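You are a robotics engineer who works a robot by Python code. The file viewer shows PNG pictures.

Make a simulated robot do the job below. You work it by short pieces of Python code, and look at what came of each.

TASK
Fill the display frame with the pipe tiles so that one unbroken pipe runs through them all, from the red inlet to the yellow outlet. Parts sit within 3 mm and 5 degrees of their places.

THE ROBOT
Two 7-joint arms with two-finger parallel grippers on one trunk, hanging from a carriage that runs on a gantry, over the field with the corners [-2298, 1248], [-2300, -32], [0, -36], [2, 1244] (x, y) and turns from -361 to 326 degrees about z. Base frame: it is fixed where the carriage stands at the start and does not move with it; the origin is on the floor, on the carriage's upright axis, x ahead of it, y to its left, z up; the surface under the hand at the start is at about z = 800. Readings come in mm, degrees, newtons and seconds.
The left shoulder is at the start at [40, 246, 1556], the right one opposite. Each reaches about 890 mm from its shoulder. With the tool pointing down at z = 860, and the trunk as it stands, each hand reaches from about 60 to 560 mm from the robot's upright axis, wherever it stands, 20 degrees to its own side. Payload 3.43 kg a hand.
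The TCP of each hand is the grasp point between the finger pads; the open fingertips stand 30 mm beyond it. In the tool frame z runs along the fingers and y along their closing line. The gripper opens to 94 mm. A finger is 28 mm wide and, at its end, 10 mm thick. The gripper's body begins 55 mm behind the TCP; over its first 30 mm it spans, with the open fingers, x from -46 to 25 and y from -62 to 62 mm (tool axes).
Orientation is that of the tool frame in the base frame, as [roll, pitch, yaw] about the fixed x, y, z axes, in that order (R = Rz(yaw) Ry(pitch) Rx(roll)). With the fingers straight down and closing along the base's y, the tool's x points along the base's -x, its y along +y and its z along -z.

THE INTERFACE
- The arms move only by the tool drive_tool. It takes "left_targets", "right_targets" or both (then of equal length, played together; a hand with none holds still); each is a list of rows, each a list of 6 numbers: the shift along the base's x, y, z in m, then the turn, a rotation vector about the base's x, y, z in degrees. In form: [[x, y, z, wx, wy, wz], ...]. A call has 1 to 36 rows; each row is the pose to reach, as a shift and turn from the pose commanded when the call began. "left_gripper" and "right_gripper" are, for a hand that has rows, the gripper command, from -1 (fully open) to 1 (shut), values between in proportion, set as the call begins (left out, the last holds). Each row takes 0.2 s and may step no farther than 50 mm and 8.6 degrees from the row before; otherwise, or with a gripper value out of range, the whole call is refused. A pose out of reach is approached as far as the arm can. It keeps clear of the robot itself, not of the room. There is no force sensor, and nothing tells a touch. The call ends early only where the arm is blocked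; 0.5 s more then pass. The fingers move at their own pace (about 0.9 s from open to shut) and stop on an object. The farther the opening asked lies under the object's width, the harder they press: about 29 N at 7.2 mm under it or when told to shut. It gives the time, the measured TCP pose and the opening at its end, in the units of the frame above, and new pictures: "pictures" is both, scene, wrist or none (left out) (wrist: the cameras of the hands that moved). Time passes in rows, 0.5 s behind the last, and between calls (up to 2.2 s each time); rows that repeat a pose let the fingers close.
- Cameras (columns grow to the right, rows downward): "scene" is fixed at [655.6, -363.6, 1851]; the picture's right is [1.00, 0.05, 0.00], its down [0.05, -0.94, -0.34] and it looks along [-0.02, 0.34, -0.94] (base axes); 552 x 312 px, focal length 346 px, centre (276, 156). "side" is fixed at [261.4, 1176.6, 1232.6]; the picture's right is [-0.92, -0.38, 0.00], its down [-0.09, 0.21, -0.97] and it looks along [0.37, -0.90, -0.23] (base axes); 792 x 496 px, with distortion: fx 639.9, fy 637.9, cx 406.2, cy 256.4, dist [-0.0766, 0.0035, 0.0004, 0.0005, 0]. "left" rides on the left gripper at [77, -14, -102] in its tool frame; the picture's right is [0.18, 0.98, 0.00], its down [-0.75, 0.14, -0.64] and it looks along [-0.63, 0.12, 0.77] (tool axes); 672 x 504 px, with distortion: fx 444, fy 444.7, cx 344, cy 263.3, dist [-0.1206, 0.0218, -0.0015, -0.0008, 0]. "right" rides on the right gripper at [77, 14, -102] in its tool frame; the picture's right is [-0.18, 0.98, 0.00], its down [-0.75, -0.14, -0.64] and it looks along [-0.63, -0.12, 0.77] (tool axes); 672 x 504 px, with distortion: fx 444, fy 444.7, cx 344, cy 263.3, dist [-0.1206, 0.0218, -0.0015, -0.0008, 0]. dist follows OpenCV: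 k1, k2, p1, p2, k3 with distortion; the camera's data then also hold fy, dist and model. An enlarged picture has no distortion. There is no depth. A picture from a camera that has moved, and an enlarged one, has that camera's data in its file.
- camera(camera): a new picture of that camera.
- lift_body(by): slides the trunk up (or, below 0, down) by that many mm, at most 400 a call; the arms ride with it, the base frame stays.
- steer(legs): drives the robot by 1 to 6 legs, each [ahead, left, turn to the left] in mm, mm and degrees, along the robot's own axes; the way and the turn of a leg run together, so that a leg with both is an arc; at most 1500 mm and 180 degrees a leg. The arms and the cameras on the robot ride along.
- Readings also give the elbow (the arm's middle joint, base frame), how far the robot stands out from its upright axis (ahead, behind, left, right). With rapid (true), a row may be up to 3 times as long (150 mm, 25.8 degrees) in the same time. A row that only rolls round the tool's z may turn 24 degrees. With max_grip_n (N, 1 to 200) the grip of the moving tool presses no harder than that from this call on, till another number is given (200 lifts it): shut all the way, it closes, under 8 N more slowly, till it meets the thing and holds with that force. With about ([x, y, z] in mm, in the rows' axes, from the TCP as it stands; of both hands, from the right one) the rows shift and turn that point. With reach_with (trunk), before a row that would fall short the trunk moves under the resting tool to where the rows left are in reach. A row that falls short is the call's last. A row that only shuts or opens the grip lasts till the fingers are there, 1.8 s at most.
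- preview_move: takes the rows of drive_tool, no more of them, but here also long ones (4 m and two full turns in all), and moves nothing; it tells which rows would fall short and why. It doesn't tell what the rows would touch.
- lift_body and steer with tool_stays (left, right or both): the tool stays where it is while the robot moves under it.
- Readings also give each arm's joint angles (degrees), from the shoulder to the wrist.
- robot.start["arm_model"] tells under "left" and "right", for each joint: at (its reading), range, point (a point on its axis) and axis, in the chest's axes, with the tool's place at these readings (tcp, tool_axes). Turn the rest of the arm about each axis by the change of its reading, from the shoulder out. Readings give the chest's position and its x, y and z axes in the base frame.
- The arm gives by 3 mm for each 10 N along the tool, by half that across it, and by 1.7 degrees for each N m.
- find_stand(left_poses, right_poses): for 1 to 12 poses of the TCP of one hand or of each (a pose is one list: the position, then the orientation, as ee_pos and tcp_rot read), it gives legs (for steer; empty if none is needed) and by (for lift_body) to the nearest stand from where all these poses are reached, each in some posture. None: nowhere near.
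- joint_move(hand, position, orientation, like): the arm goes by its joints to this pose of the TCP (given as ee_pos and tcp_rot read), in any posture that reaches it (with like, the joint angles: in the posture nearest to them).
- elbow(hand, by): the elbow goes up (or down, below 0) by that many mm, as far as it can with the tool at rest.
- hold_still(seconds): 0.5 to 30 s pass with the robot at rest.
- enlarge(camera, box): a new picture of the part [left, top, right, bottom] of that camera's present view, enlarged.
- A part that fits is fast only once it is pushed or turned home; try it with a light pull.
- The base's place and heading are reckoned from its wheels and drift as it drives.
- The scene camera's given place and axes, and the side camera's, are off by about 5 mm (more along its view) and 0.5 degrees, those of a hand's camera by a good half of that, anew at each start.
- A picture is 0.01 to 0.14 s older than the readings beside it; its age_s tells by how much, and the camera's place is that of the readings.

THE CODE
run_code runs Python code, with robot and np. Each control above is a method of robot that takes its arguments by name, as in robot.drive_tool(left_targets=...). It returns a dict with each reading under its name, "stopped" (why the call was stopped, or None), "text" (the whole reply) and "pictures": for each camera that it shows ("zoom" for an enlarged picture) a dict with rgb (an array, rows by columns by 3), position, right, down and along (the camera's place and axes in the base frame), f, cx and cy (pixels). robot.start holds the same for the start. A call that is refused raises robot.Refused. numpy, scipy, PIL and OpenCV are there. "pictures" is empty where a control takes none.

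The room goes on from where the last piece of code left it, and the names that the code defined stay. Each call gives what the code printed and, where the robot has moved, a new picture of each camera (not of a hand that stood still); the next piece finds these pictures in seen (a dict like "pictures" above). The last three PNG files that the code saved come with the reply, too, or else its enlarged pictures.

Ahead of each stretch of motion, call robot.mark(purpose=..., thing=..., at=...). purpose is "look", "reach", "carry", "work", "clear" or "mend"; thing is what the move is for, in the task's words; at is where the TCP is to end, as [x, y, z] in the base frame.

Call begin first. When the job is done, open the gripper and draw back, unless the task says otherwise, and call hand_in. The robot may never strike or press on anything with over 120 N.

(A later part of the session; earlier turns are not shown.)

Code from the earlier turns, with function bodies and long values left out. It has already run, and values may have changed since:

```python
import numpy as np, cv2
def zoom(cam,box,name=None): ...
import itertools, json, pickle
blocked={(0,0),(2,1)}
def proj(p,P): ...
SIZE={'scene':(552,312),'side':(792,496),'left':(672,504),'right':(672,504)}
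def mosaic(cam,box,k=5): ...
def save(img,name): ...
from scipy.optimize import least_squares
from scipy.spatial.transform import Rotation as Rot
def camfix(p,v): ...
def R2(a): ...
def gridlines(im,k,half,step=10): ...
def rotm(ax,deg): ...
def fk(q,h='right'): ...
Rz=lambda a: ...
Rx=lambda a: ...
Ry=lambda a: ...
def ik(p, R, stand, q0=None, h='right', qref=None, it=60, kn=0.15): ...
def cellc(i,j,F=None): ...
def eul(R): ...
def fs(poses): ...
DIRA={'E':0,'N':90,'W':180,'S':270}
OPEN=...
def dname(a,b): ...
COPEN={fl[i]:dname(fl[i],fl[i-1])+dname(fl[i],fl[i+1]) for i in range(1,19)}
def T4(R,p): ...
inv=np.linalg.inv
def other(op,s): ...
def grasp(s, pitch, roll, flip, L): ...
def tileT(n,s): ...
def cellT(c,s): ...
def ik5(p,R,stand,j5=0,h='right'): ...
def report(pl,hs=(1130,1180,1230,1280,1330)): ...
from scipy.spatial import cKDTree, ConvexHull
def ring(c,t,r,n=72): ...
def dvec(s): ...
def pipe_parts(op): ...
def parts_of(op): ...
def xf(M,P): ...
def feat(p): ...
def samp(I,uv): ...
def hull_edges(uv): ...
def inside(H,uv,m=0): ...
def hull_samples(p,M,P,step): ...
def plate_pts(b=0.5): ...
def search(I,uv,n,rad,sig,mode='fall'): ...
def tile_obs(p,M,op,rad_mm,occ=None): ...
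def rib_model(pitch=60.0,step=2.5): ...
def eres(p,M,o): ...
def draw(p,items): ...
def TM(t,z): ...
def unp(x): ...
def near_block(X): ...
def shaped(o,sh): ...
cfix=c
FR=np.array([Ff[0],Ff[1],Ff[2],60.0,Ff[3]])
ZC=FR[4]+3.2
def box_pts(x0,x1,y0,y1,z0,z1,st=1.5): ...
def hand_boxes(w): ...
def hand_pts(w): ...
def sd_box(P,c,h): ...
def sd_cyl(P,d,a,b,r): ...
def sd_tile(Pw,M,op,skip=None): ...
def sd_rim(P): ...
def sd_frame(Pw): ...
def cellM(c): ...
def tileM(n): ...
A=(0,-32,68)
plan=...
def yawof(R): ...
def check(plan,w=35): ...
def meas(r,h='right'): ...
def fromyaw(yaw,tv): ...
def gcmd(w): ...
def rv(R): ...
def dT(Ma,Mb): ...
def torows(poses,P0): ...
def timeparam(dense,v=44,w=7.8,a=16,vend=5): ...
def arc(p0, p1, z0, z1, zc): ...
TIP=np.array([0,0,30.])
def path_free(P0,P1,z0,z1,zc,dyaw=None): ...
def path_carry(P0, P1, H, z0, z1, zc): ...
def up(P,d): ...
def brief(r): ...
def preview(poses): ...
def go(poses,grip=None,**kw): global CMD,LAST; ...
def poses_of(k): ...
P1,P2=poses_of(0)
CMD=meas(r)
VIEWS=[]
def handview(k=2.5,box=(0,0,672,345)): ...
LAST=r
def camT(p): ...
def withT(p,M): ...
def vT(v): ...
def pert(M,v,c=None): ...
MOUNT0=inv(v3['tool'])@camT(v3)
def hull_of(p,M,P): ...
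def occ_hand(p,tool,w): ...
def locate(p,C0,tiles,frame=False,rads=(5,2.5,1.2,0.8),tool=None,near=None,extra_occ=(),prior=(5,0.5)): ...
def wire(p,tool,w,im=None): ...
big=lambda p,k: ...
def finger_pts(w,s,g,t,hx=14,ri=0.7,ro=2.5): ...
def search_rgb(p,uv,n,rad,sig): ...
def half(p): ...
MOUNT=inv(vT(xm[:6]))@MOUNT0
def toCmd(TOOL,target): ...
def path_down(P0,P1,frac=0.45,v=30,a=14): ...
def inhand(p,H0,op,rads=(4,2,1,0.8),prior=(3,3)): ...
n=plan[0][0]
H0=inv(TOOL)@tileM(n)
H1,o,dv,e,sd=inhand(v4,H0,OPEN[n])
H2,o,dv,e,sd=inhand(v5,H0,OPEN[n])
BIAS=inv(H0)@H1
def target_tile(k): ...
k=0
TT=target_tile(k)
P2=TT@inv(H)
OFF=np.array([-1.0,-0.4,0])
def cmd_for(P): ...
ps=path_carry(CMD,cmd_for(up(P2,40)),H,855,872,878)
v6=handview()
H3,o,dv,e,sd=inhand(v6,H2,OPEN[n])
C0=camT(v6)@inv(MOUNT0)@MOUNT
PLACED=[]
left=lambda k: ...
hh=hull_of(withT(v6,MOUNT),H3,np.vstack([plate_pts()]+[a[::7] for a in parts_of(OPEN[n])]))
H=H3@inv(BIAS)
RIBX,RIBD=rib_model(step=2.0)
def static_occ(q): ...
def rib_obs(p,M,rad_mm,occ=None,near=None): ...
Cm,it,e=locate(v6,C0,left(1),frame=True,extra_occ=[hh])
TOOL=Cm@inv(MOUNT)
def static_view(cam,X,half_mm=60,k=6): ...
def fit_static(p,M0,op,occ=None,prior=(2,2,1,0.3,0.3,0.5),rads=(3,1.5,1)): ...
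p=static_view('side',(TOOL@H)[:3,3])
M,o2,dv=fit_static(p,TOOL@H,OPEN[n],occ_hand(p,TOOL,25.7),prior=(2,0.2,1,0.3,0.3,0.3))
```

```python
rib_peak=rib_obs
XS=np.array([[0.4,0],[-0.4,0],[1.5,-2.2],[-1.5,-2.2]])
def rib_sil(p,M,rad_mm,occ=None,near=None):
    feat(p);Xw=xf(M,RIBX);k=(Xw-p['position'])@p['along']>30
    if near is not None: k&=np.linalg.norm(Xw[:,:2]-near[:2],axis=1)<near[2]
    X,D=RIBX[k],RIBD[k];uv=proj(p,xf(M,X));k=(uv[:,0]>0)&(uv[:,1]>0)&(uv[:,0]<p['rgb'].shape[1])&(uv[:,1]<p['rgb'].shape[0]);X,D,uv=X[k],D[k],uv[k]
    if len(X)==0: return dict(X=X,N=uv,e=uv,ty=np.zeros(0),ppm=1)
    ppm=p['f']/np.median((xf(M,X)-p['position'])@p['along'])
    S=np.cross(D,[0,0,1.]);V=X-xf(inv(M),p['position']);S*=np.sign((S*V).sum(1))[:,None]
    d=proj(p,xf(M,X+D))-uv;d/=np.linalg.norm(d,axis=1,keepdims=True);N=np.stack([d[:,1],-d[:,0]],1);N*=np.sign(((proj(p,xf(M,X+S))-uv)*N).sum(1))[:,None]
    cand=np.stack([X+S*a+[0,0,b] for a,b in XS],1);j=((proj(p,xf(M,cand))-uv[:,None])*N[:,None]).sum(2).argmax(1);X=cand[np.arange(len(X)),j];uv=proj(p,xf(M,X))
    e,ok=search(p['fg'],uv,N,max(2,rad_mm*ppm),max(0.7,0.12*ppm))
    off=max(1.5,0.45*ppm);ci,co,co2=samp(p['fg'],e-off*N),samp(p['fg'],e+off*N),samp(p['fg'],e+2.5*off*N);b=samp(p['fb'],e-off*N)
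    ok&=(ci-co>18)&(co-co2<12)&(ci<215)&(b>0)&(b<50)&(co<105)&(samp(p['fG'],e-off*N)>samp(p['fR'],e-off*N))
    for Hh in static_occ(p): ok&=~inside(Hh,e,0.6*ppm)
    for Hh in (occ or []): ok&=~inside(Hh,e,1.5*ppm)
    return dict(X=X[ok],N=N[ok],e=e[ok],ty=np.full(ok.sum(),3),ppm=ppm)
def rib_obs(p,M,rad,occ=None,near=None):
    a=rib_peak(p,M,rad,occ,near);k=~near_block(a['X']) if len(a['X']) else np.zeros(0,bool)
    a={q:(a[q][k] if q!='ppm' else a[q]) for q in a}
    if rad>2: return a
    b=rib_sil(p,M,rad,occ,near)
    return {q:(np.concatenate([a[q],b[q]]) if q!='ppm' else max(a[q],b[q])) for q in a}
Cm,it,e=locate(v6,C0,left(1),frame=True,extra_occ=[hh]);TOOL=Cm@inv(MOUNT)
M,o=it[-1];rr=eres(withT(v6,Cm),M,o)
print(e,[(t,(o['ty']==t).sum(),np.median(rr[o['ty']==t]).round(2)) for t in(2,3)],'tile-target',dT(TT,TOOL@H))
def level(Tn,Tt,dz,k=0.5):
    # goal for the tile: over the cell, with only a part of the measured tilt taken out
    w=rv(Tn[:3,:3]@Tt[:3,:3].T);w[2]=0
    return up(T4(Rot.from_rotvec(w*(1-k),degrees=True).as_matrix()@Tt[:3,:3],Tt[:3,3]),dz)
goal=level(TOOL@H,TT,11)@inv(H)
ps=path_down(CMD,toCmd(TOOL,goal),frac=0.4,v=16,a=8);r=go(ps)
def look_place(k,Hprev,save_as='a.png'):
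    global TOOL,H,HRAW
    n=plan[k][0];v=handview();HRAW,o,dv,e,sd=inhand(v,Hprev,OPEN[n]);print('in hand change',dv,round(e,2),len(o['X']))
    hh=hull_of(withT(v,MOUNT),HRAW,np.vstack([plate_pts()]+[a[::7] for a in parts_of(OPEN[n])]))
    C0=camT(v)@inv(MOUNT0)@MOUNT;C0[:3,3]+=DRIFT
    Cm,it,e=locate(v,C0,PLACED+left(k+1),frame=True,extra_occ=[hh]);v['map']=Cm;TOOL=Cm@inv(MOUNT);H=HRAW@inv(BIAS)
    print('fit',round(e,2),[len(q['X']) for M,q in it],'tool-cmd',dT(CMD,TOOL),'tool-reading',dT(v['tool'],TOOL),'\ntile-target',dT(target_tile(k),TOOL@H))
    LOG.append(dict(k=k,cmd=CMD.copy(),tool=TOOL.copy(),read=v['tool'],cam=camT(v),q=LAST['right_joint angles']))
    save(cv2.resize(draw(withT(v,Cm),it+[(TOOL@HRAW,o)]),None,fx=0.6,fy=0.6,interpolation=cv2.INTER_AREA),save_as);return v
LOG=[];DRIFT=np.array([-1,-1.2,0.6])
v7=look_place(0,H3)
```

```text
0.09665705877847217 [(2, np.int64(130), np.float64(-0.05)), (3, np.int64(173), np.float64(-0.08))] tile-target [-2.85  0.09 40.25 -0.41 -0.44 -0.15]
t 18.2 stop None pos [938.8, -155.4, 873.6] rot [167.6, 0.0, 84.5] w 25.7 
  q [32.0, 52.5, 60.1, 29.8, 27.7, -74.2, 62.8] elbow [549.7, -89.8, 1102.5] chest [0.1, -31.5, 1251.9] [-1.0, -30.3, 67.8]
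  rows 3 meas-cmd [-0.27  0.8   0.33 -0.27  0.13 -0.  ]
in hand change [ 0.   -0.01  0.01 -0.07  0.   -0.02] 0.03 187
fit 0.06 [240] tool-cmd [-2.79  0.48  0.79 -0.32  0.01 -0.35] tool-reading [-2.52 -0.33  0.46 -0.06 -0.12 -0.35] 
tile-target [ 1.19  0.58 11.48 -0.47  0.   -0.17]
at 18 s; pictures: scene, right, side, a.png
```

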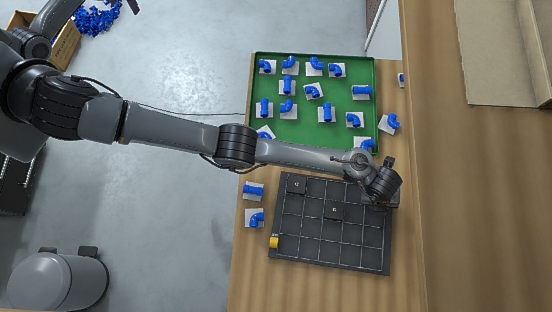

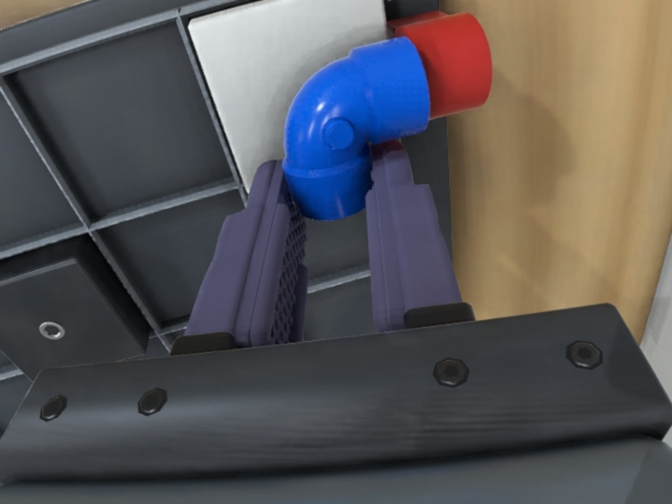

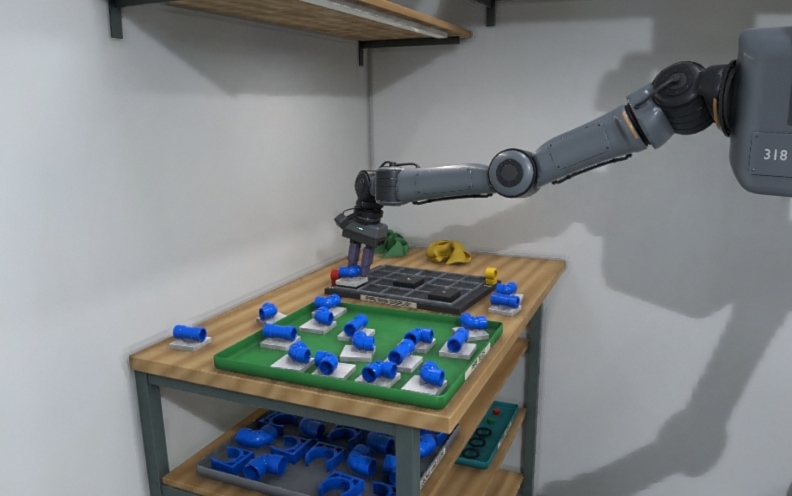

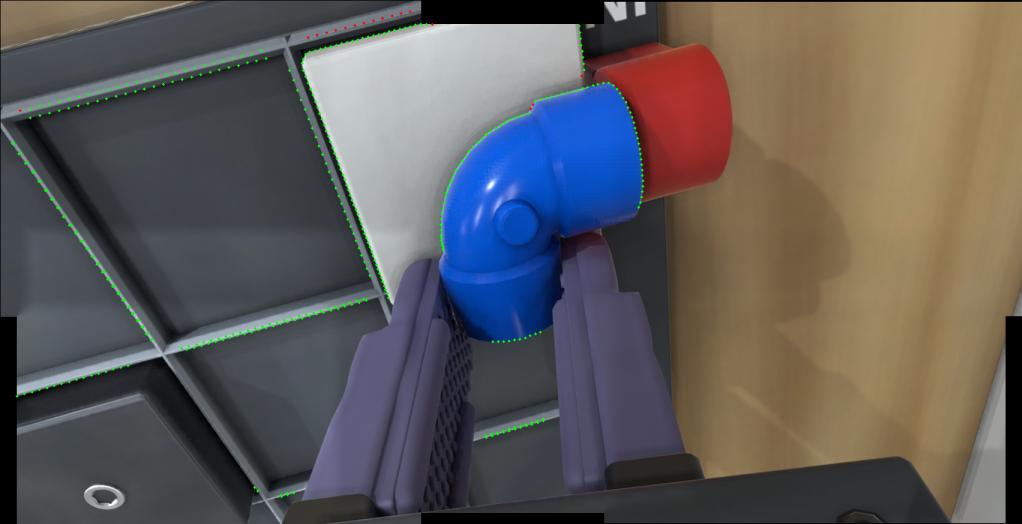

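```python
def seat_rows(k,dz=0.0,gain=1.0):
    Tn=TOOL@H;Tt=target_tile(k);h=Tn[2,3]-Tt[2,3];out=[]
    for z in ([h-(h-7)*0.7,4.0,dz] if h>9 else [h*0.5,dz]):
        g=level(Tn,Tt,z);g[:2,3]=Tn[:2,3]+gain*(g[:2,3]-Tn[:2,3]);out.append(toCmd(TOOL,g@inv(H)))
    return out
r=go(seat_rows(0))
v8=look_place(0,HRAW)
```

```text
t 19.1 stop None pos [936.2, -155.8, 863.0] rot [167.6, -0.4, 84.4] w 25.7 
  q [32.0, 52.7, 61.6, 27.9, 26.5, -72.4, 63.2] elbow [549.8, -95.0, 1103.4] chest [0.0, -31.5, 1252.0] [-1.0, -30.3, 67.8]
  rows 3 meas-cmd [-1.77  1.15  1.33 -0.1   0.09 -0.27]
in hand change [ 0.62 -0.01 -0.1   0.49 -2.07  0.29] 0.06 191
fit 0.06 [212] tool-cmd [-2.95 -0.06  1.46 -0.01  0.01 -0.56] tool-reading [-1.17 -1.21  0.12  0.09 -0.08 -0.28] 
tile-target [-0.12 -0.98  0.72 -2.03 -0.29  0.1 ]
at 19 s; pictures: scene, right, side, a.png
```

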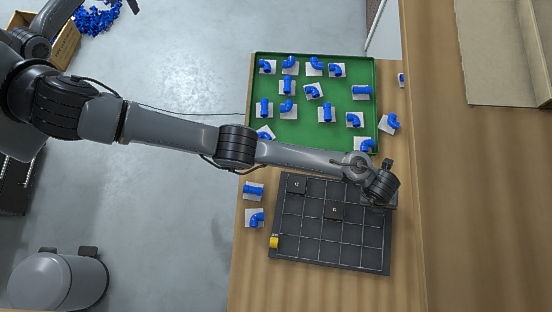

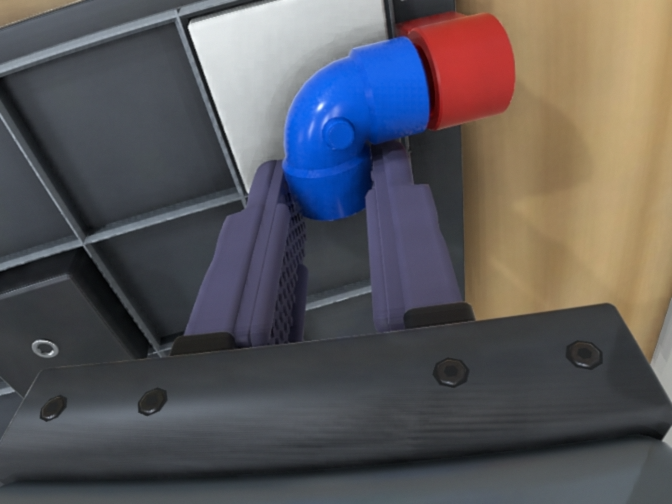

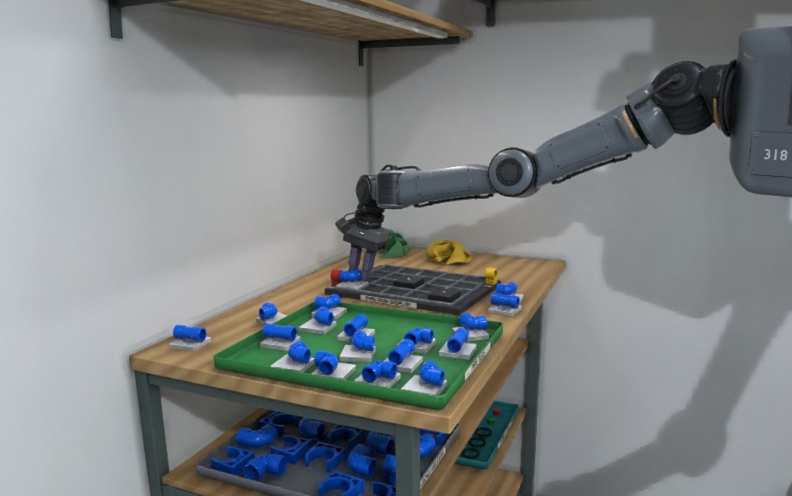

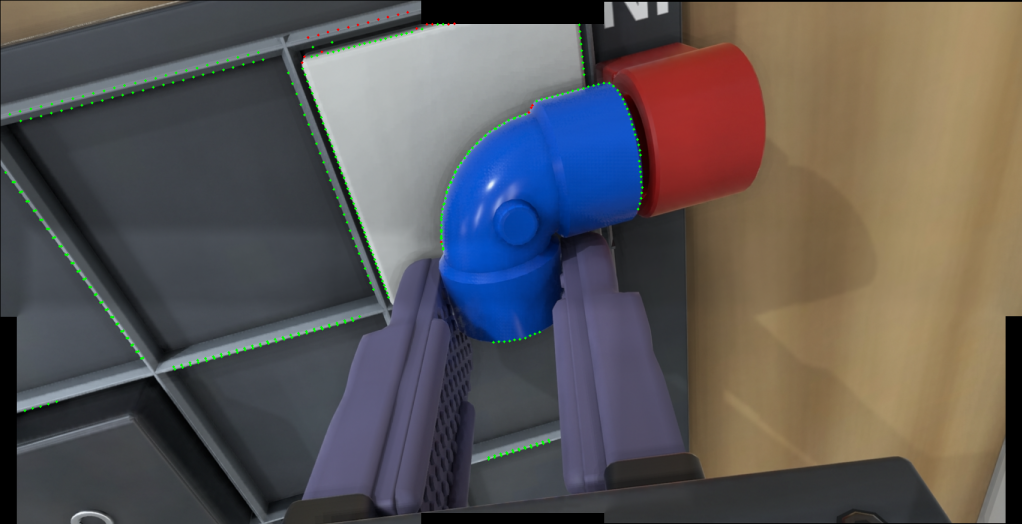

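```python
WO=34
plan[1]=(9,'S',(4,1),'S',21,0,13,0,6.5,A,1250);plan[2]=(6,'S',(4,2),'S',21,0,14,0,6.2,A,1250)
ERR=[(P1[:3,3].copy(),np.array([-1.3,-0.4,-0.3])),(P2[:3,3].copy(),np.array([-2.9,0.1,1.0]))]
def off_at(p):
    X=np.array([a for a,b in ERR]);Y=np.array([b for a,b in ERR]);w=1/(np.linalg.norm(X[:,:2]-p[:2],axis=1)+40)**3
    return (w@Y)/w.sum()
def cmd_for(P): Q=P.copy();Q[:3,3]-=off_at(P[:3,3]);return Q
def kind(n): return ('straight' if OPEN[n] in('NS','EW') else 'elbow')+' pipe tile'
def xyz(P): return [float(v) for v in P[:3,3].round()]
def release(k):
    robot.mark(purpose='clear',thing=kind(plan[k][0])+' in the display frame',at=xyz(up(CMD,35)))
    go([CMD],gcmd(WO));assert LAST['right_width']>WO-2
    PLACED.append((target_tile(k),OPEN[plan[k][0]]))
def approach(k,h=33,zc=880,z0=864,dyaw=None,run=True):
    P1,_=poses_of(k);G=cmd_for(up(P1,h));ps=path_free(CMD,G,z0,xf(G,TIP)[2]+8,zc,dyaw)
    t=preview(ps+[cmd_for(up(P1,-1))]);print(len(ps),t)
    if not run: return ps
    assert 'every row is in reach' in t
    robot.mark(purpose='reach',thing=kind(plan[k][0]),at=xyz(P1));go(ps)
def look_pick(k,save_as=None):
    global TOOL
    v=handview();C0=camT(v)@inv(MOUNT0)@MOUNT;C0[:3,3]+=DRIFT
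    Cm,it,e=locate(v,C0,PLACED+left(k),frame=True);v['map']=Cm;TOOL=Cm@inv(MOUNT);n=plan[k][0]
    M,o,dv=fit_static(withT(v,Cm),tileM(n),OPEN[n],occ_hand(withT(v,Cm),TOOL,v['w']),prior=(2,2,0.02,0.02,0.02,2),rads=(2,1))
    print('fit',round(e,2),sum(len(q['X']) for _,q in it),'tool-cmd',dT(CMD,TOOL),'tool-reading',dT(v['tool'],TOOL),'\ntile vs map',dv,len(o['X']),'tool-target',dT(poses_of(k)[0],TOOL))
    LOG.append(dict(k=k,cmd=CMD.copy(),tool=TOOL.copy(),read=v['tool'],cam=camT(v),q=LAST['right_joint angles']))
    if save_as: save(cv2.resize(draw(withT(v,Cm),it),None,fx=0.6,fy=0.6,interpolation=cv2.INTER_AREA),save_as)
    return v,M,dv
def check_cells(name='cells.png'):
    m=camfix(mosaic('scene',[262,165,402,282],6),cfix['S']);it=[]
    for (M,op),pl in zip(PLACED,plan):
        try:
            M2,o,dv=fit_static(m,M,op,prior=(2,2,0.02,0.02,0.02,2),rads=(2,1));it.append((M2,o));print(pl[2],np.r_[R2(-FR[2])@dv[:2],dv[5]],len(o['X']),np.median(np.abs(eres(m,M2,o))).round(2))
        except Exception as ex: print(pl[2],'not seen')
    save(m['rgb'],name);return m
release(0)
approach(1)
v,Mt,dv=look_pick(1,'a.png')
m=check_cells()
p=static_view('side',TT[:3,3]);save(p['rgb'],'b.png')
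```

```text
t 20.0 stop None pos [937.3, -156.6, 860.2] rot [167.6, -0.5, 84.7] w 34.3 
  q [32.0, 52.8, 61.7, 27.5, 26.1, -72.2, 63.1] elbow [550.0, -94.7, 1102.7] chest [0.1, -31.5, 1251.9] [-1.0, -30.3, 67.8]
  rows 1 meas-cmd [-0.67  0.35 -1.47 -0.    0.08  0.03]
14 every row is in reach
t 23.3 stop None pos [585.0, 129.3, 885.0] rot [167.1, 0.3, 93.3] w 34.3 
  q [-6.9, 22.6, 13.4, 117.7, 36.3, -112.0, 111.0] elbow [368.7, -143.9, 938.6] chest [-0.4, -31.3, 1250.4] [-1.0, -30.3, 67.8]
  rows 14 meas-cmd [-2.1   0.37 -0.62 -0.31  0.08 -0.21]
fit 0.07 649 tool-cmd [-2.25  0.24  0.63 -0.34  0.01 -0.49] tool-reading [-0.15 -0.13  1.25 -0.03 -0.07 -0.28] 
tile vs map [-0.04  0.01 -0.01 -0.    0.   -0.1 ] 292 tool-target [-0.91  0.63 33.9  -0.34  0.01 -0.49]
(4, 0) [-0.13 -0.94  0.41] 195 0.12
at 23 s; pictures: scene, right, side, a.png, cells.png, b.png
```

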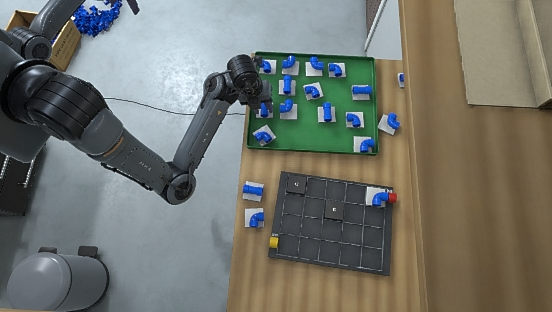

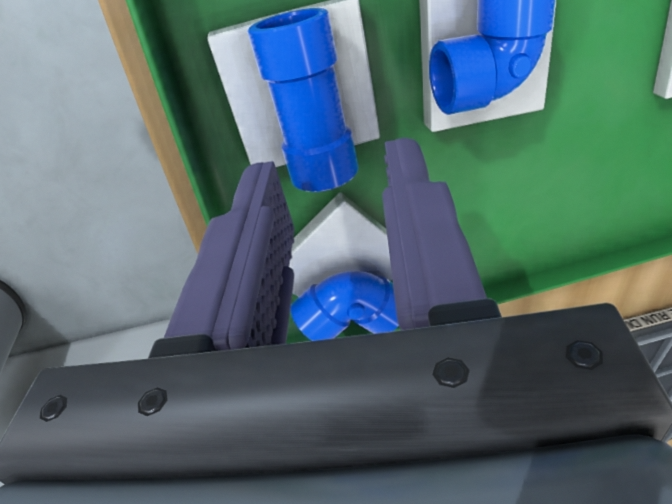

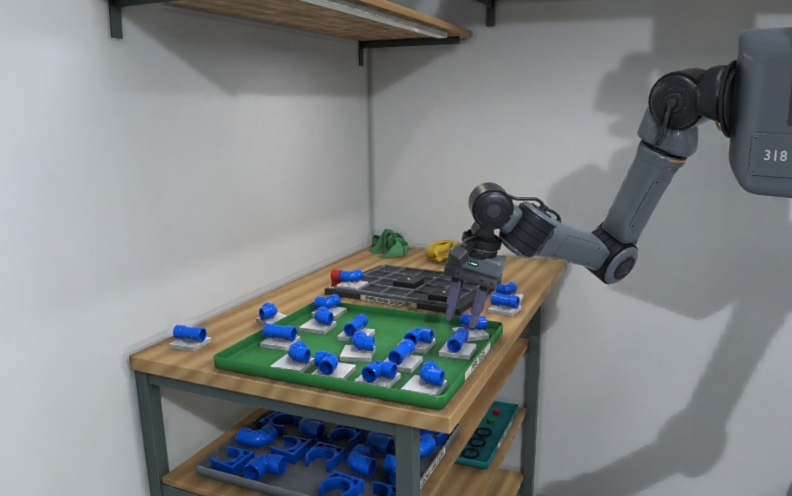

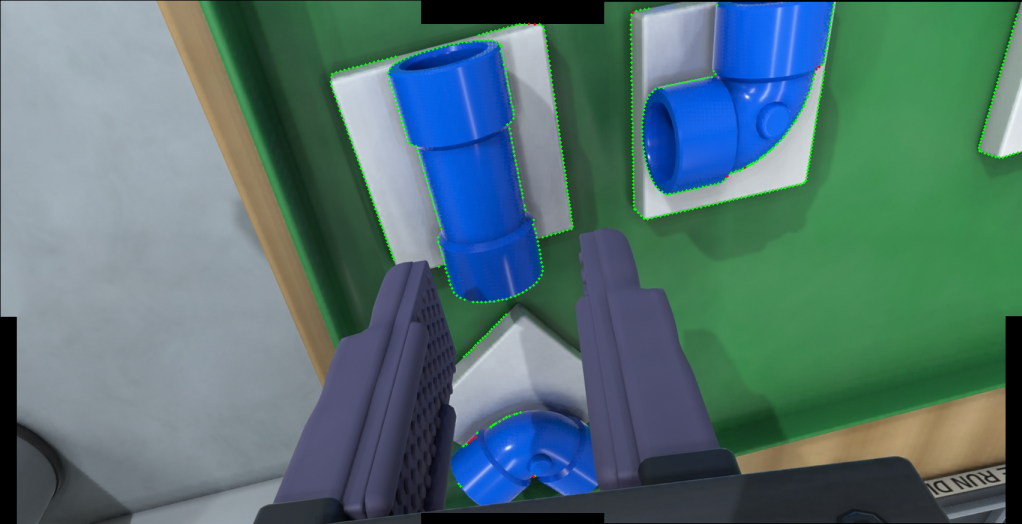

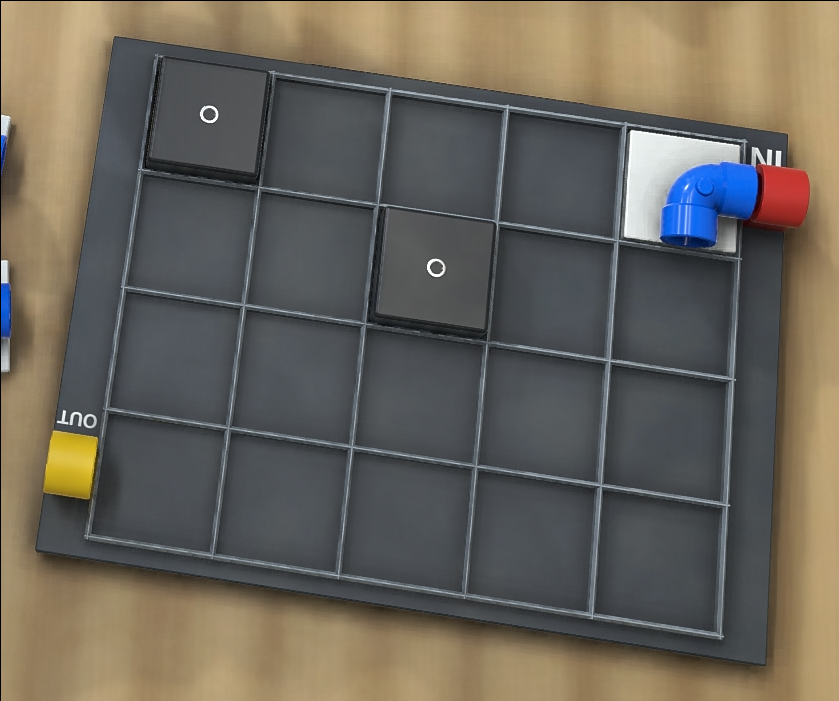

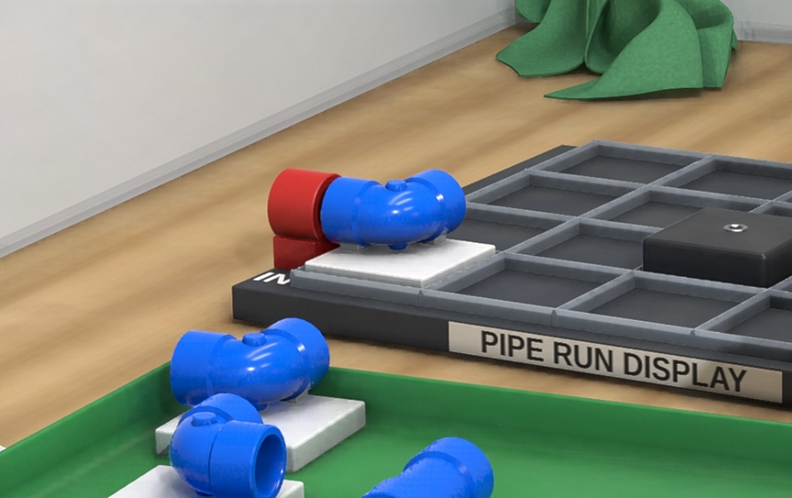

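```python
def tobs(p,M,op,rad,occ=None,seated=False):
    o=tile_obs(p,M,op,rad,occ)
    if seated:
        k=(o['ty']==0)|(o['X'][:,2]>-2.5);o={q:(o[q][k] if q!='ppm' else o[q]) for q in o}
    return o
def fit_multi(ps,M0,op,prior=(2,2,2,3,3,2),rads=(2.5,1.5,1),seated=True,occs=None):
    v0=np.zeros(6);M=M0
    for rad in rads:
        os_=[tobs(p,M,op,rad,None if occs is None else occs[i],seated) for i,p in enumerate(ps)]
        f=lambda v:np.concatenate([eres(p,pert(M0,v),o)/0.3 for p,o in zip(ps,os_) if len(o['X'])]+[v/np.array(prior)])
        v0=least_squares(f,v0,loss='cauchy').x;M=pert(M0,v0)
    return M,os_,v0
M,os_,dv0=fit_multi([m,p],TT,OPEN[5]);print('seat',dv0,[len(o['X']) for o in os_])
def grab(k,Mt,zb_=0.3):
    global TOOL,BIAS,H,HRAW
    n=plan[k][0];P1=Mt@inv(tileM(n))@poses_of(k)[0]
    go(path_down(CMD,toCmd(TOOL,up(P1,zb_)),v=22,a=12))
    v,Mt2,dv=look_pick(k);ERR.append((CMD[:3,3].copy(),dT(CMD,TOOL)[:3]))
    d=dT(P1,TOOL);assert np.abs(d[:3]).max()<2.5 and np.abs(dv[[0,1,5]]).max()<1.5,d
    H0=inv(TOOL)@Mt2;H1,o,dv,e,sd=inhand(v,H0,OPEN[n]);BIAS=inv(H0)@H1;print('bias',dv,sd)
    go([CMD],1.0);assert 22<LAST['right_width']<28
    v=handview();HRAW,o,dv,e,sd=inhand(v,H1,OPEN[n]);H=HRAW@inv(BIAS);print('shift on closing',dv,round(e,2),len(o['X']))
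    save(cv2.resize(draw(withT(v,MOUNT),[(HRAW,o)]),None,fx=0.5,fy=0.5,interpolation=cv2.INTER_AREA),'g.png')
grab(1,Mt)
```

```text
seat [-0.36 -0.92  0.02  0.42  0.32  0.58] [183, 109]
t 24.3 stop None pos [586.9, 127.8, 850.1] rot [167.1, -0.2, 93.9] w 34.3 
  q [-7.8, 18.5, 14.3, 114.4, 37.3, -105.9, 107.4] elbow [345.5, -142.1, 930.3] chest [-0.4, -31.3, 1250.4] [-1.0, -30.3, 67.8]
  rows 3 meas-cmd [-1.05 -0.52 -1.92 -0.14  0.12  0.  ]
fit 0.1 502 tool-cmd [-1.85 -0.98  0.25 -0.28 -0.   -0.29] tool-reading [-0.81 -0.46  2.17 -0.14 -0.12 -0.29] 
tile vs map [-0.06  0.01 -0.01 -0.    0.   -0.07] 231 tool-target [ 0.33 -1.2  -0.09  0.06 -0.01  0.1 ]
bias [ 0.01 -0.06 -0.2  -0.36  0.14 -0.01] [0.06 0.06 0.19 0.29 0.25 0.14]
t 25.0 stop None pos [587.1, 127.8, 850.2] rot [167.1, -0.2, 93.9] w 25.2 
  q [-7.8, 18.5, 14.3, 114.4, 37.3, -105.9, 107.5] elbow [345.5, -142.1, 930.3] chest [-0.4, -31.3, 1250.4] [-1.0, -30.3, 67.8]
  rows 1 meas-cmd [-0.85 -0.52 -1.82 -0.14  0.12  0.  ]
shift on closing [ 0.23  0.03 -0.2   0.08  0.16  0.35] 0.05 215
at 25 s; pictures: scene, right, side, g.png
```

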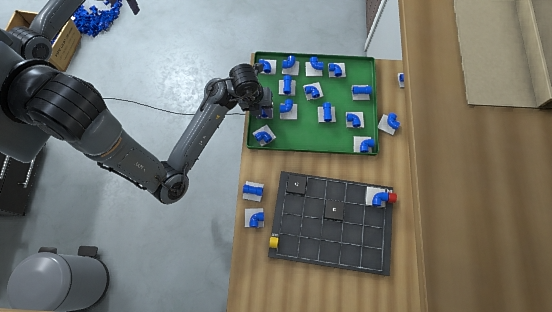

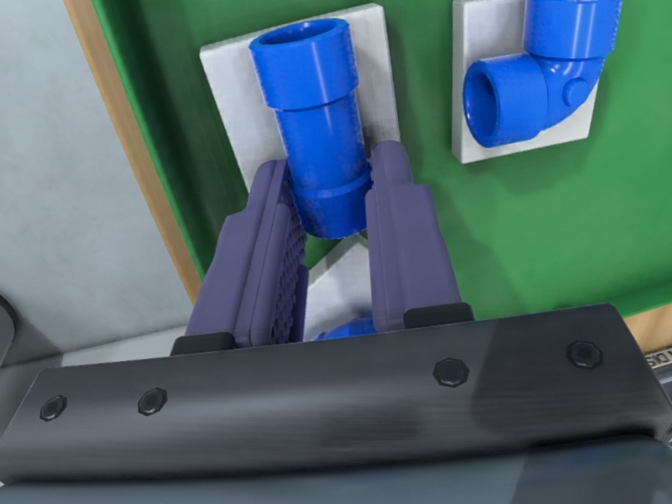

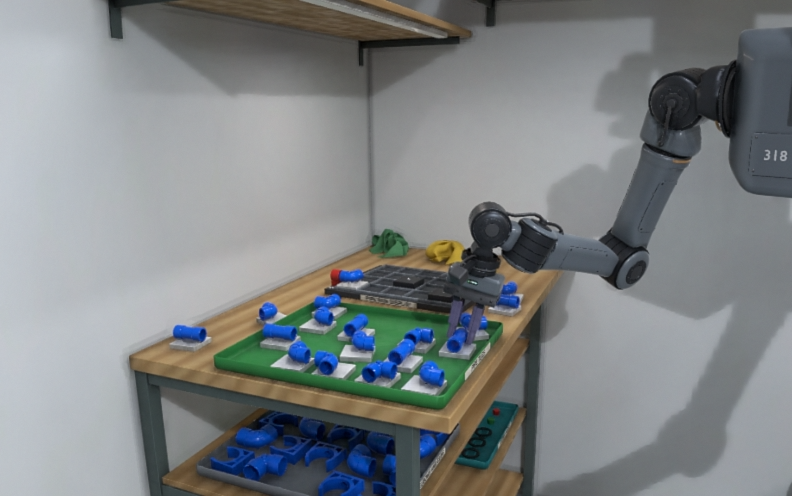

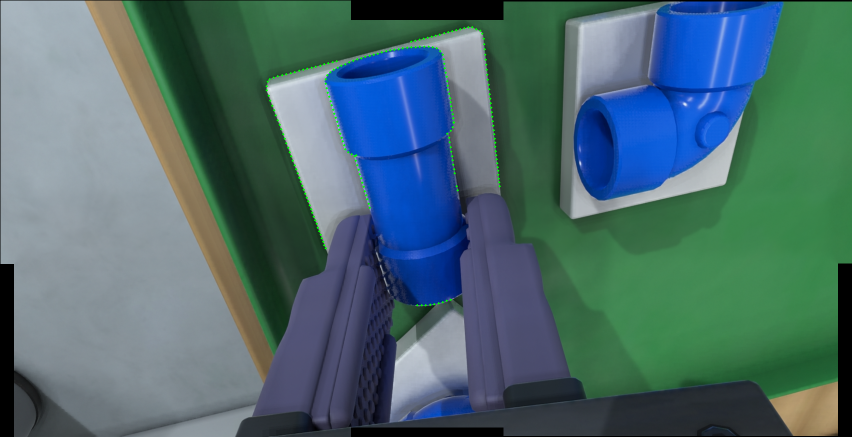

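```python
PLACED[0]=(pert(TT,np.r_[dv0[:2],0,0,0,dv0[5]]),OPEN[5])
_tile_obs=tile_obs
def tile_obs(p,M,op,rad,occ=None):
    o=_tile_obs(p,M,op,rad,occ)
    if abs(M[2,3]-ZC)<3 and M[2,2]>0.99 and M[1,3]<-50 and M[0,3]>640:
        k=(o['ty']==0)|(o['X'][:,2]>-2.5);o={q:(o[q][k] if q!='ppm' else o[q]) for q in o}
    return o
def timeparam(dense,v=44,w=7.8,a=16,vend=5,slow=None):
    p=np.array([P[:3,3] for P in dense]);dl=np.linalg.norm(np.diff(p,axis=0),axis=1)
    da=np.array([np.linalg.norm(rv(b[:3,:3]@a_[:3,:3].T)) for a_,b in zip(dense[:-1],dense[1:])])
    ds=np.maximum(np.maximum(dl,da*v/w),1e-6);s=np.r_[0,np.cumsum(ds)];sm=(s[1:]+s[:-1])/2;rem=s[-1]-sm
    vel=np.minimum(v,np.minimum(np.sqrt(2*a*sm)+3,np.sqrt(2*a*0.7*rem)+vend*0.3))
    if slow: vel=np.minimum(vel,np.sqrt(slow[1]**2+2*a*0.7*np.maximum(rem-slow[0],0)))
    t=np.r_[0,np.cumsum(ds/vel)];n=max(1,int(np.ceil(t[-1])));out=[]
    for tt in np.linspace(0,t[-1],n+1)[1:]:
        i=min(np.searchsorted(t,tt),len(t)-1);f=(tt-t[i-1])/(t[i]-t[i-1]);a_,b=dense[i-1],dense[i]
        out.append(T4(Rot.from_rotvec(f*rv(b[:3,:3]@a_[:3,:3].T),degrees=True).as_matrix()@a_[:3,:3],a_[:3,3]*(1-f)+b[:3,3]*f))
    return out
def path_carry(P0,P1,H,z0,z1,zc):
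    A0,A1=P0@H,P1@H;pts,us=arc(A0[:3,3],A1[:3,3],z0,z1,zc);w=rv(A1[:3,:3]@A0[:3,:3].T);Hi=inv(H)
    return timeparam([T4(Rot.from_rotvec(w*u,degrees=True).as_matrix()@A0[:3,:3],p)@Hi for p,u in zip(pts,us)],slow=(z1-A1[2,3],11))
def away(k):
    s=COPEN[plan[k][2]][0];return -Rz(FR[2])@dvec(s)
def carry(k,h=12,bias=1.5,z0=858,zc=882,run=True):
    Tt=target_tile(k);G=Tt.copy();G[:3,3]+=away(k)*bias;P2=Tt@inv(H)
    ps=path_carry(CMD,cmd_for(up(G,h)@inv(H)),H,z0,872,zc);t=preview(ps+[cmd_for(up(P2,-2))]);print(len(ps),t)
    if not run: return ps
    assert 'every row is in reach' in t
    robot.mark(purpose='carry',thing=kind(plan[k][0])+' into its cell of the display frame',at=xyz(P2));go(ps)
    assert 22<LAST['right_width']<28
    return look_place(k,HRAW)
v=carry(1)
```

```text
18 every row is in reach
t 29.0 stop None pos [930.4, -209.5, 874.7] rot [166.7, 0.4, 84.4] w 25.2 
  q [19.7, 52.2, 69.4, 37.1, 11.5, -78.3, 73.9] elbow [533.1, -128.5, 1078.9] chest [-0.1, -30.0, 1249.6] [-1.0, -30.3, 67.8]
  rows 18 meas-cmd [-1.8  -0.13 -0.68 -0.38 -0.09  0.17]
in hand change [-0.07 -0.15 -0.21  0.01 -0.61 -0.18] 0.04 149
fit 0.07 [52, 228] tool-cmd [-3.09 -1.03  0.14  0.03 -0.26 -0.07] tool-reading [-1.28 -0.9   0.82  0.41 -0.17 -0.24] 
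tile-target [-0.24 -2.75 10.98 -0.02 -0.86 -0.25]
at 29 s; pictures: scene, right, side, a.png
```

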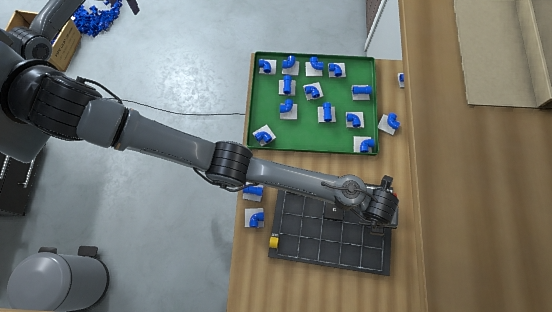

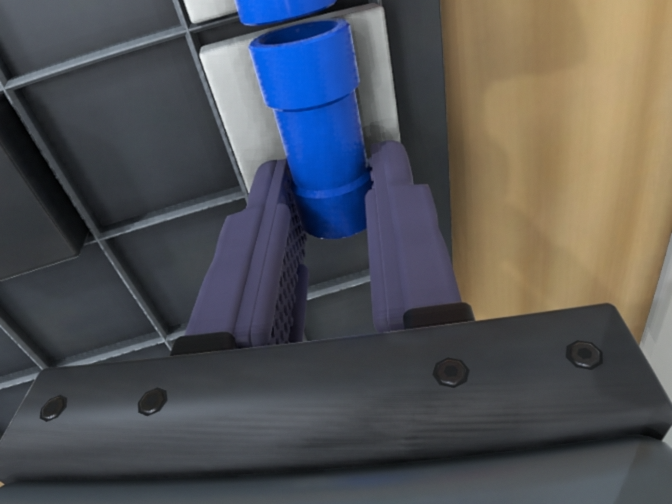

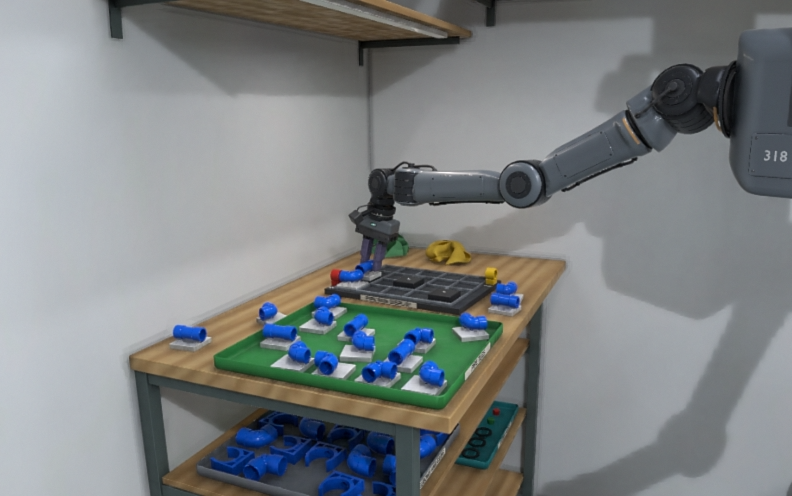

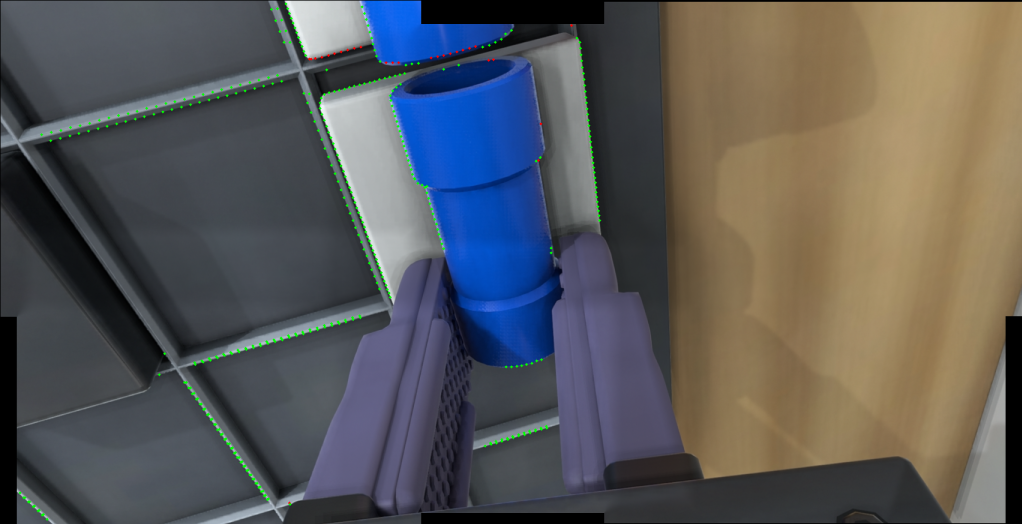

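```python
def look_place(k,Hprev,save_as='a.png',seated=False):
    global TOOL,H,HRAW
    n=plan[k][0];v=handview();feat(v);q=withT(v,MOUNT)
    o=_tile_obs(q,Hprev,OPEN[n],1.5,occ_hand(q,np.eye(4),v['w']));kk=(o['ty']==0)|(o['X'][:,2]>-2.5);o={a:(o[a][kk] if a!='ppm' else o[a]) for a in o}
    rr=np.abs(eres(q,Hprev,o));print('in hand: n',len(rr),'median %.2f p85 %.2f'%(np.median(rr),np.percentile(rr,85)))
    if np.percentile(rr,85)>0.3 or len(rr)<50:
        HRAW,o,dv,e,sd=inhand(v,Hprev,OPEN[n]);print('in hand change',dv,round(e,2),len(o['X']))
    hh=hull_of(q,HRAW,np.vstack([plate_pts()]+[a[::7] for a in parts_of(OPEN[n])]))
    C0=camT(v)@inv(MOUNT0)@MOUNT;C0[:3,3]+=DRIFT
    Cm,it,e=locate(v,C0,PLACED+left(k+1),frame=True,extra_occ=[hh],rads=(3.5,2,1.2,0.8));v['map']=Cm;TOOL=Cm@inv(MOUNT);H=HRAW@inv(BIAS)
    d=dT(target_tile(k),TOOL@H);v['d']=d
    print('fit',round(e,2),[len(q['X']) for M,q in it],'tool-cmd',dT(CMD,TOOL),'tool-reading',dT(v['tool'],TOOL),'\nTILE-TARGET',d)
    LOG.append(dict(k=k,cmd=CMD.copy(),tool=TOOL.copy(),read=v['tool'],cam=camT(v),q=LAST['right_joint angles']))
    if not seated: ERR.append((CMD[:3,3].copy(),dT(CMD,TOOL)[:3]))
    if save_as: save(cv2.resize(draw(withT(v,Cm),it+[(TOOL@HRAW,o)]),None,fx=0.6,fy=0.6,interpolation=cv2.INTER_AREA),save_as)
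    return v
def seat(k,dz=0.2):
    go(seat_rows(k,dz));v=look_place(k,HRAW,'s.png',True);d=v['d']
    assert abs(d[2])<2 and np.abs(d[:2]).max()<1.8 and np.abs(d[3:5]).max()<3,'not seated?'
def check_cells(ks,name='cells.png'):
    m=camfix(mosaic('scene',[262,165,402,282],6),cfix['S'])
    for k in ks:
        Tt=target_tile(k);op=OPEN[plan[k][0]];p=static_view('side',Tt[:3,3]);occ=occ_hand(m,TOOL,34)
        try:
            M,os_,dv=fit_multi([m,p],Tt,op);e=np.median(np.abs(eres(m,M,os_[0])))
            print('cell',plan[k][2],'dx dy dz',np.r_[R2(-FR[2])@dv[:2],dv[2]],'rot',dv[3:],[len(o['X']) for o in os_],round(e,2))
            if len(os_[0]['X'])>100:
                M,os_,dv=fit_multi([m],Tt,op,prior=(2,2,.01,.01,.01,2));PLACED[k]=(M,op)
        except Exception as ex: print(plan[k][2],'not seen',ex)
    save(m['rgb'],name);return m
print(dT(TT,TT), eres(withT(v,v['map']),PLACED[0][0],tile_obs(withT(v,v['map']),*PLACED[0],1.0)).round(1))
seat(1)
release(1);approach(2)
v,Mt,dv=look_pick(2)
m=check_cells([0,1])
```

```text
[0. 0. 0. 0. 0. 0.] [-0.1  0.3 -0.1 -0.1 -0.1 -0.1  0.5  0.5  0.5  0.5  0.6  0.6  0.6  0.6  0.   0.   0.1  0.1  0.6  0.6  0.5  0.  -0.2 -0.2 -0.2  0.  -0.   0.   0.
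  0.   0.   0.5  0.1  0.   0.   0.   0.   0.   0.   0.1  0.1  0.1  0.1  0.1  0.5  0.5  0.5  0.5  0.5  0.5  0.5  0.6  0.6  0.6]
t 29.9 stop None pos [930.5, -205.4, 864.6] rot [167.2, 0.0, 84.5] w 25.2 
  q [20.6, 53.0, 69.2, 33.9, 11.0, -76.5, 74.2] elbow [538.9, -126.9, 1084.1] chest [-0.1, -30.0, 1249.6] [-1.0, -30.3, 67.8]
  rows 3 meas-cmd [-2.32  1.26 -0.05  0.05 -0.06  0.02]
in hand: n 123 median 0.04 p85 0.11
fit 0.06 [37, 210] tool-cmd [-3.32 -0.57 -0.4  -0.3   0.13 -0.21] tool-reading [-1.   -1.83 -0.35 -0.35  0.19 -0.23] 
TILE-TARGET [-0.44  0.23 -0.51 -0.33 -0.04 -0.14]
t 30.7 stop None pos [930.6, -205.3, 864.5] rot [167.2, 0.1, 84.5] w 34.3 
  q [20.6, 53.0, 69.1, 33.8, 11.0, -76.5, 74.2] elbow [538.9, -126.9, 1084.1] chest [0.0, -30.0, 1249.6] [-1.0, -30.3, 67.8]
  rows 1 meas-cmd [-2.22  1.36 -0.15 -0.05 -0.05  0.02]
16 every row is in reach
t 34.4 stop None pos [654.6, 219.4, 886.8] rot [166.0, 0.3, 90.7] w 34.3 
  q [12.7, 22.2, 10.5, 96.3, 26.9, -106.8, 117.1] elbow [402.8, -46.4, 953.4] chest [0.0, -30.1, 1249.4] [-1.0, -30.3, 67.8]
  rows 16 meas-cmd [-2.39  0.54  1.02 -0.3  -0.   -0.1 ]
fit 0.1 1041 tool-cmd [-2.75 -0.9   1.71 -0.29 -0.11 -0.17] tool-reading [-0.35 -1.43  0.7   0.01 -0.1  -0.07] 
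tile vs map [-0.02 -0.08 -0.   -0.    0.   -0.02] 285 tool-target [-1.38 -0.43 34.95 -0.29 -0.11 -0.17]
cell (4, 0) dx dy dz [-0.23 -0.93 -0.04] rot [0.42 0.25 0.62] [182, 82] 0.1
cell (4, 1) dx dy dz [-0.07  0.01 -0.17] rot [0.29 0.68 0.41] [165, 79] 0.08
at 34 s; pictures: scene, right, side, s.png, cells.png
```

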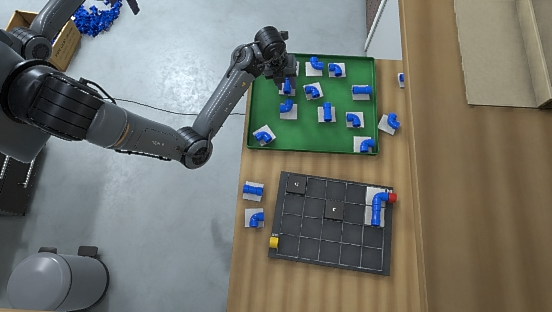

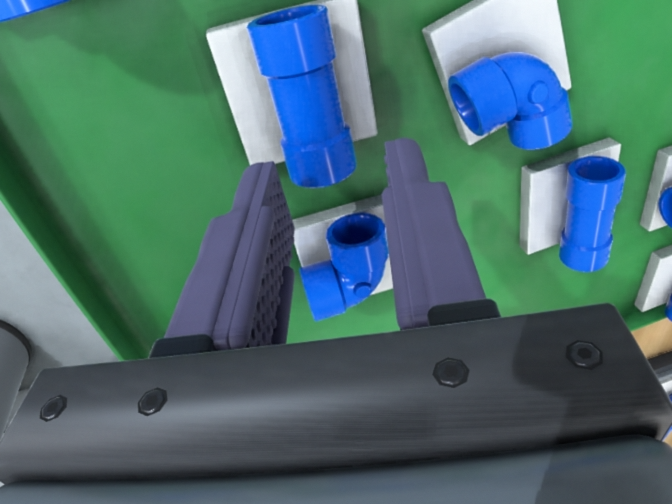

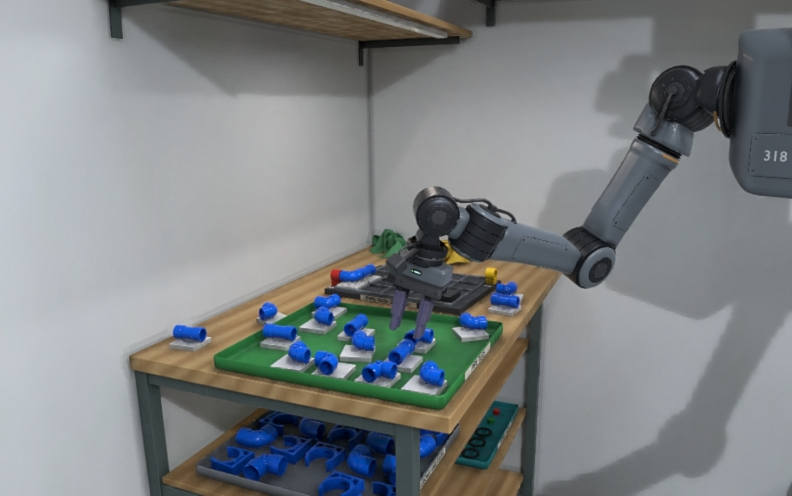

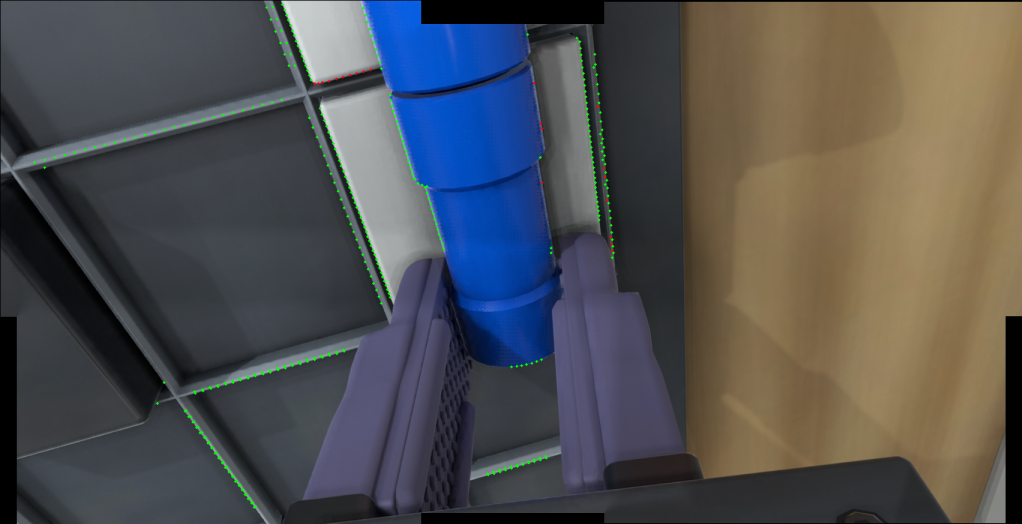

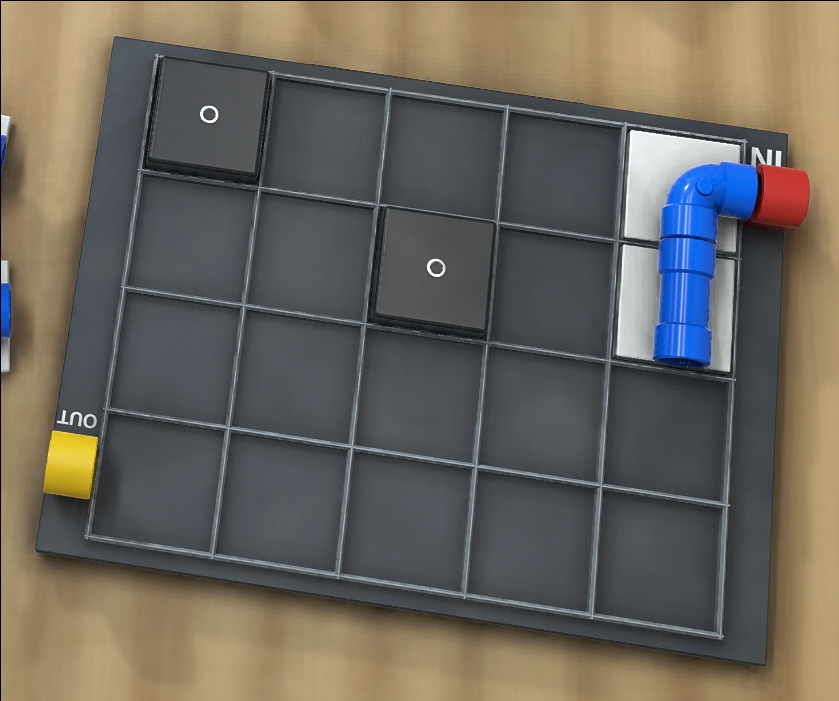

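```python
grab(2,Mt,0.6)
v=carry(2,bias=1.0)
```

```text
t 35.3 stop None pos [655.4, 219.7, 850.4] rot [165.9, -0.1, 90.8] w 34.3 
  q [11.6, 19.2, 11.9, 92.8, 27.5, -100.9, 115.4] elbow [388.1, -44.8, 945.7] chest [-0.1, -30.0, 1249.4] [-1.0, -30.3, 67.8]
  rows 3 meas-cmd [-2.95  0.49 -1.03 -0.19 -0.21 -0.15]
fit 0.09 667 tool-cmd [-2.88 -1.32 -0.47 -0.02 -0.21 -0.35] tool-reading [ 0.07 -1.81  0.56  0.17 -0.01 -0.19] 
tile vs map [-0.07 -0.06 -0.01 -0.    0.   -0.06] 229 tool-target [-0.15 -0.51 -1.59  0.27 -0.11 -0.2 ]
bias [ 0.02 -0.06 -0.22 -0.17 -0.01 -0.01] [0.06 0.06 0.2  0.3  0.25 0.14]
t 36.0 stop None pos [655.4, 219.7, 850.3] rot [165.9, -0.1, 90.8] w 24.9 
  q [11.6, 19.2, 11.9, 92.8, 27.5, -100.9, 115.4] elbow [388.1, -44.8, 945.7] chest [0.0, -30.0, 1249.4] [-1.0, -30.3, 67.8]
  rows 1 meas-cmd [-2.95  0.49 -1.13 -0.19 -0.21 -0.15]
shift on closing [-0.32  0.1   0.07  0.03  0.03 -0.16] 0.05 208
20 every row is in reach
t 40.5 stop None pos [924.8, -266.6, 874.3] rot [166.0, 0.0, 84.6] w 24.9 
  q [15.4, 55.9, 78.4, 32.5, 11.8, -75.6, 67.1] elbow [535.1, -153.8, 1093.0] chest [0.1, -30.1, 1249.4] [-1.0, -30.3, 67.8]
  rows 20 meas-cmd [-1.59  1.33  0.46 -0.23  0.16  0.16]
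in hand: n 135 median 0.05 p85 0.32
in hand change [-0.04 -0.17 -0.34  0.25 -0.56 -0.07] 0.02 160
fit 0.08 [55, 298] tool-cmd [-2.41 -1.26  0.8   0.01 -0.01 -0.09] tool-reading [-0.82 -2.6   0.34  0.24 -0.17 -0.25] 
TILE-TARGET [ 0.33 -2.48 11.53  0.2  -0.6  -0.15]
at 40 s; pictures: scene, right, side, g.png, a.png
```

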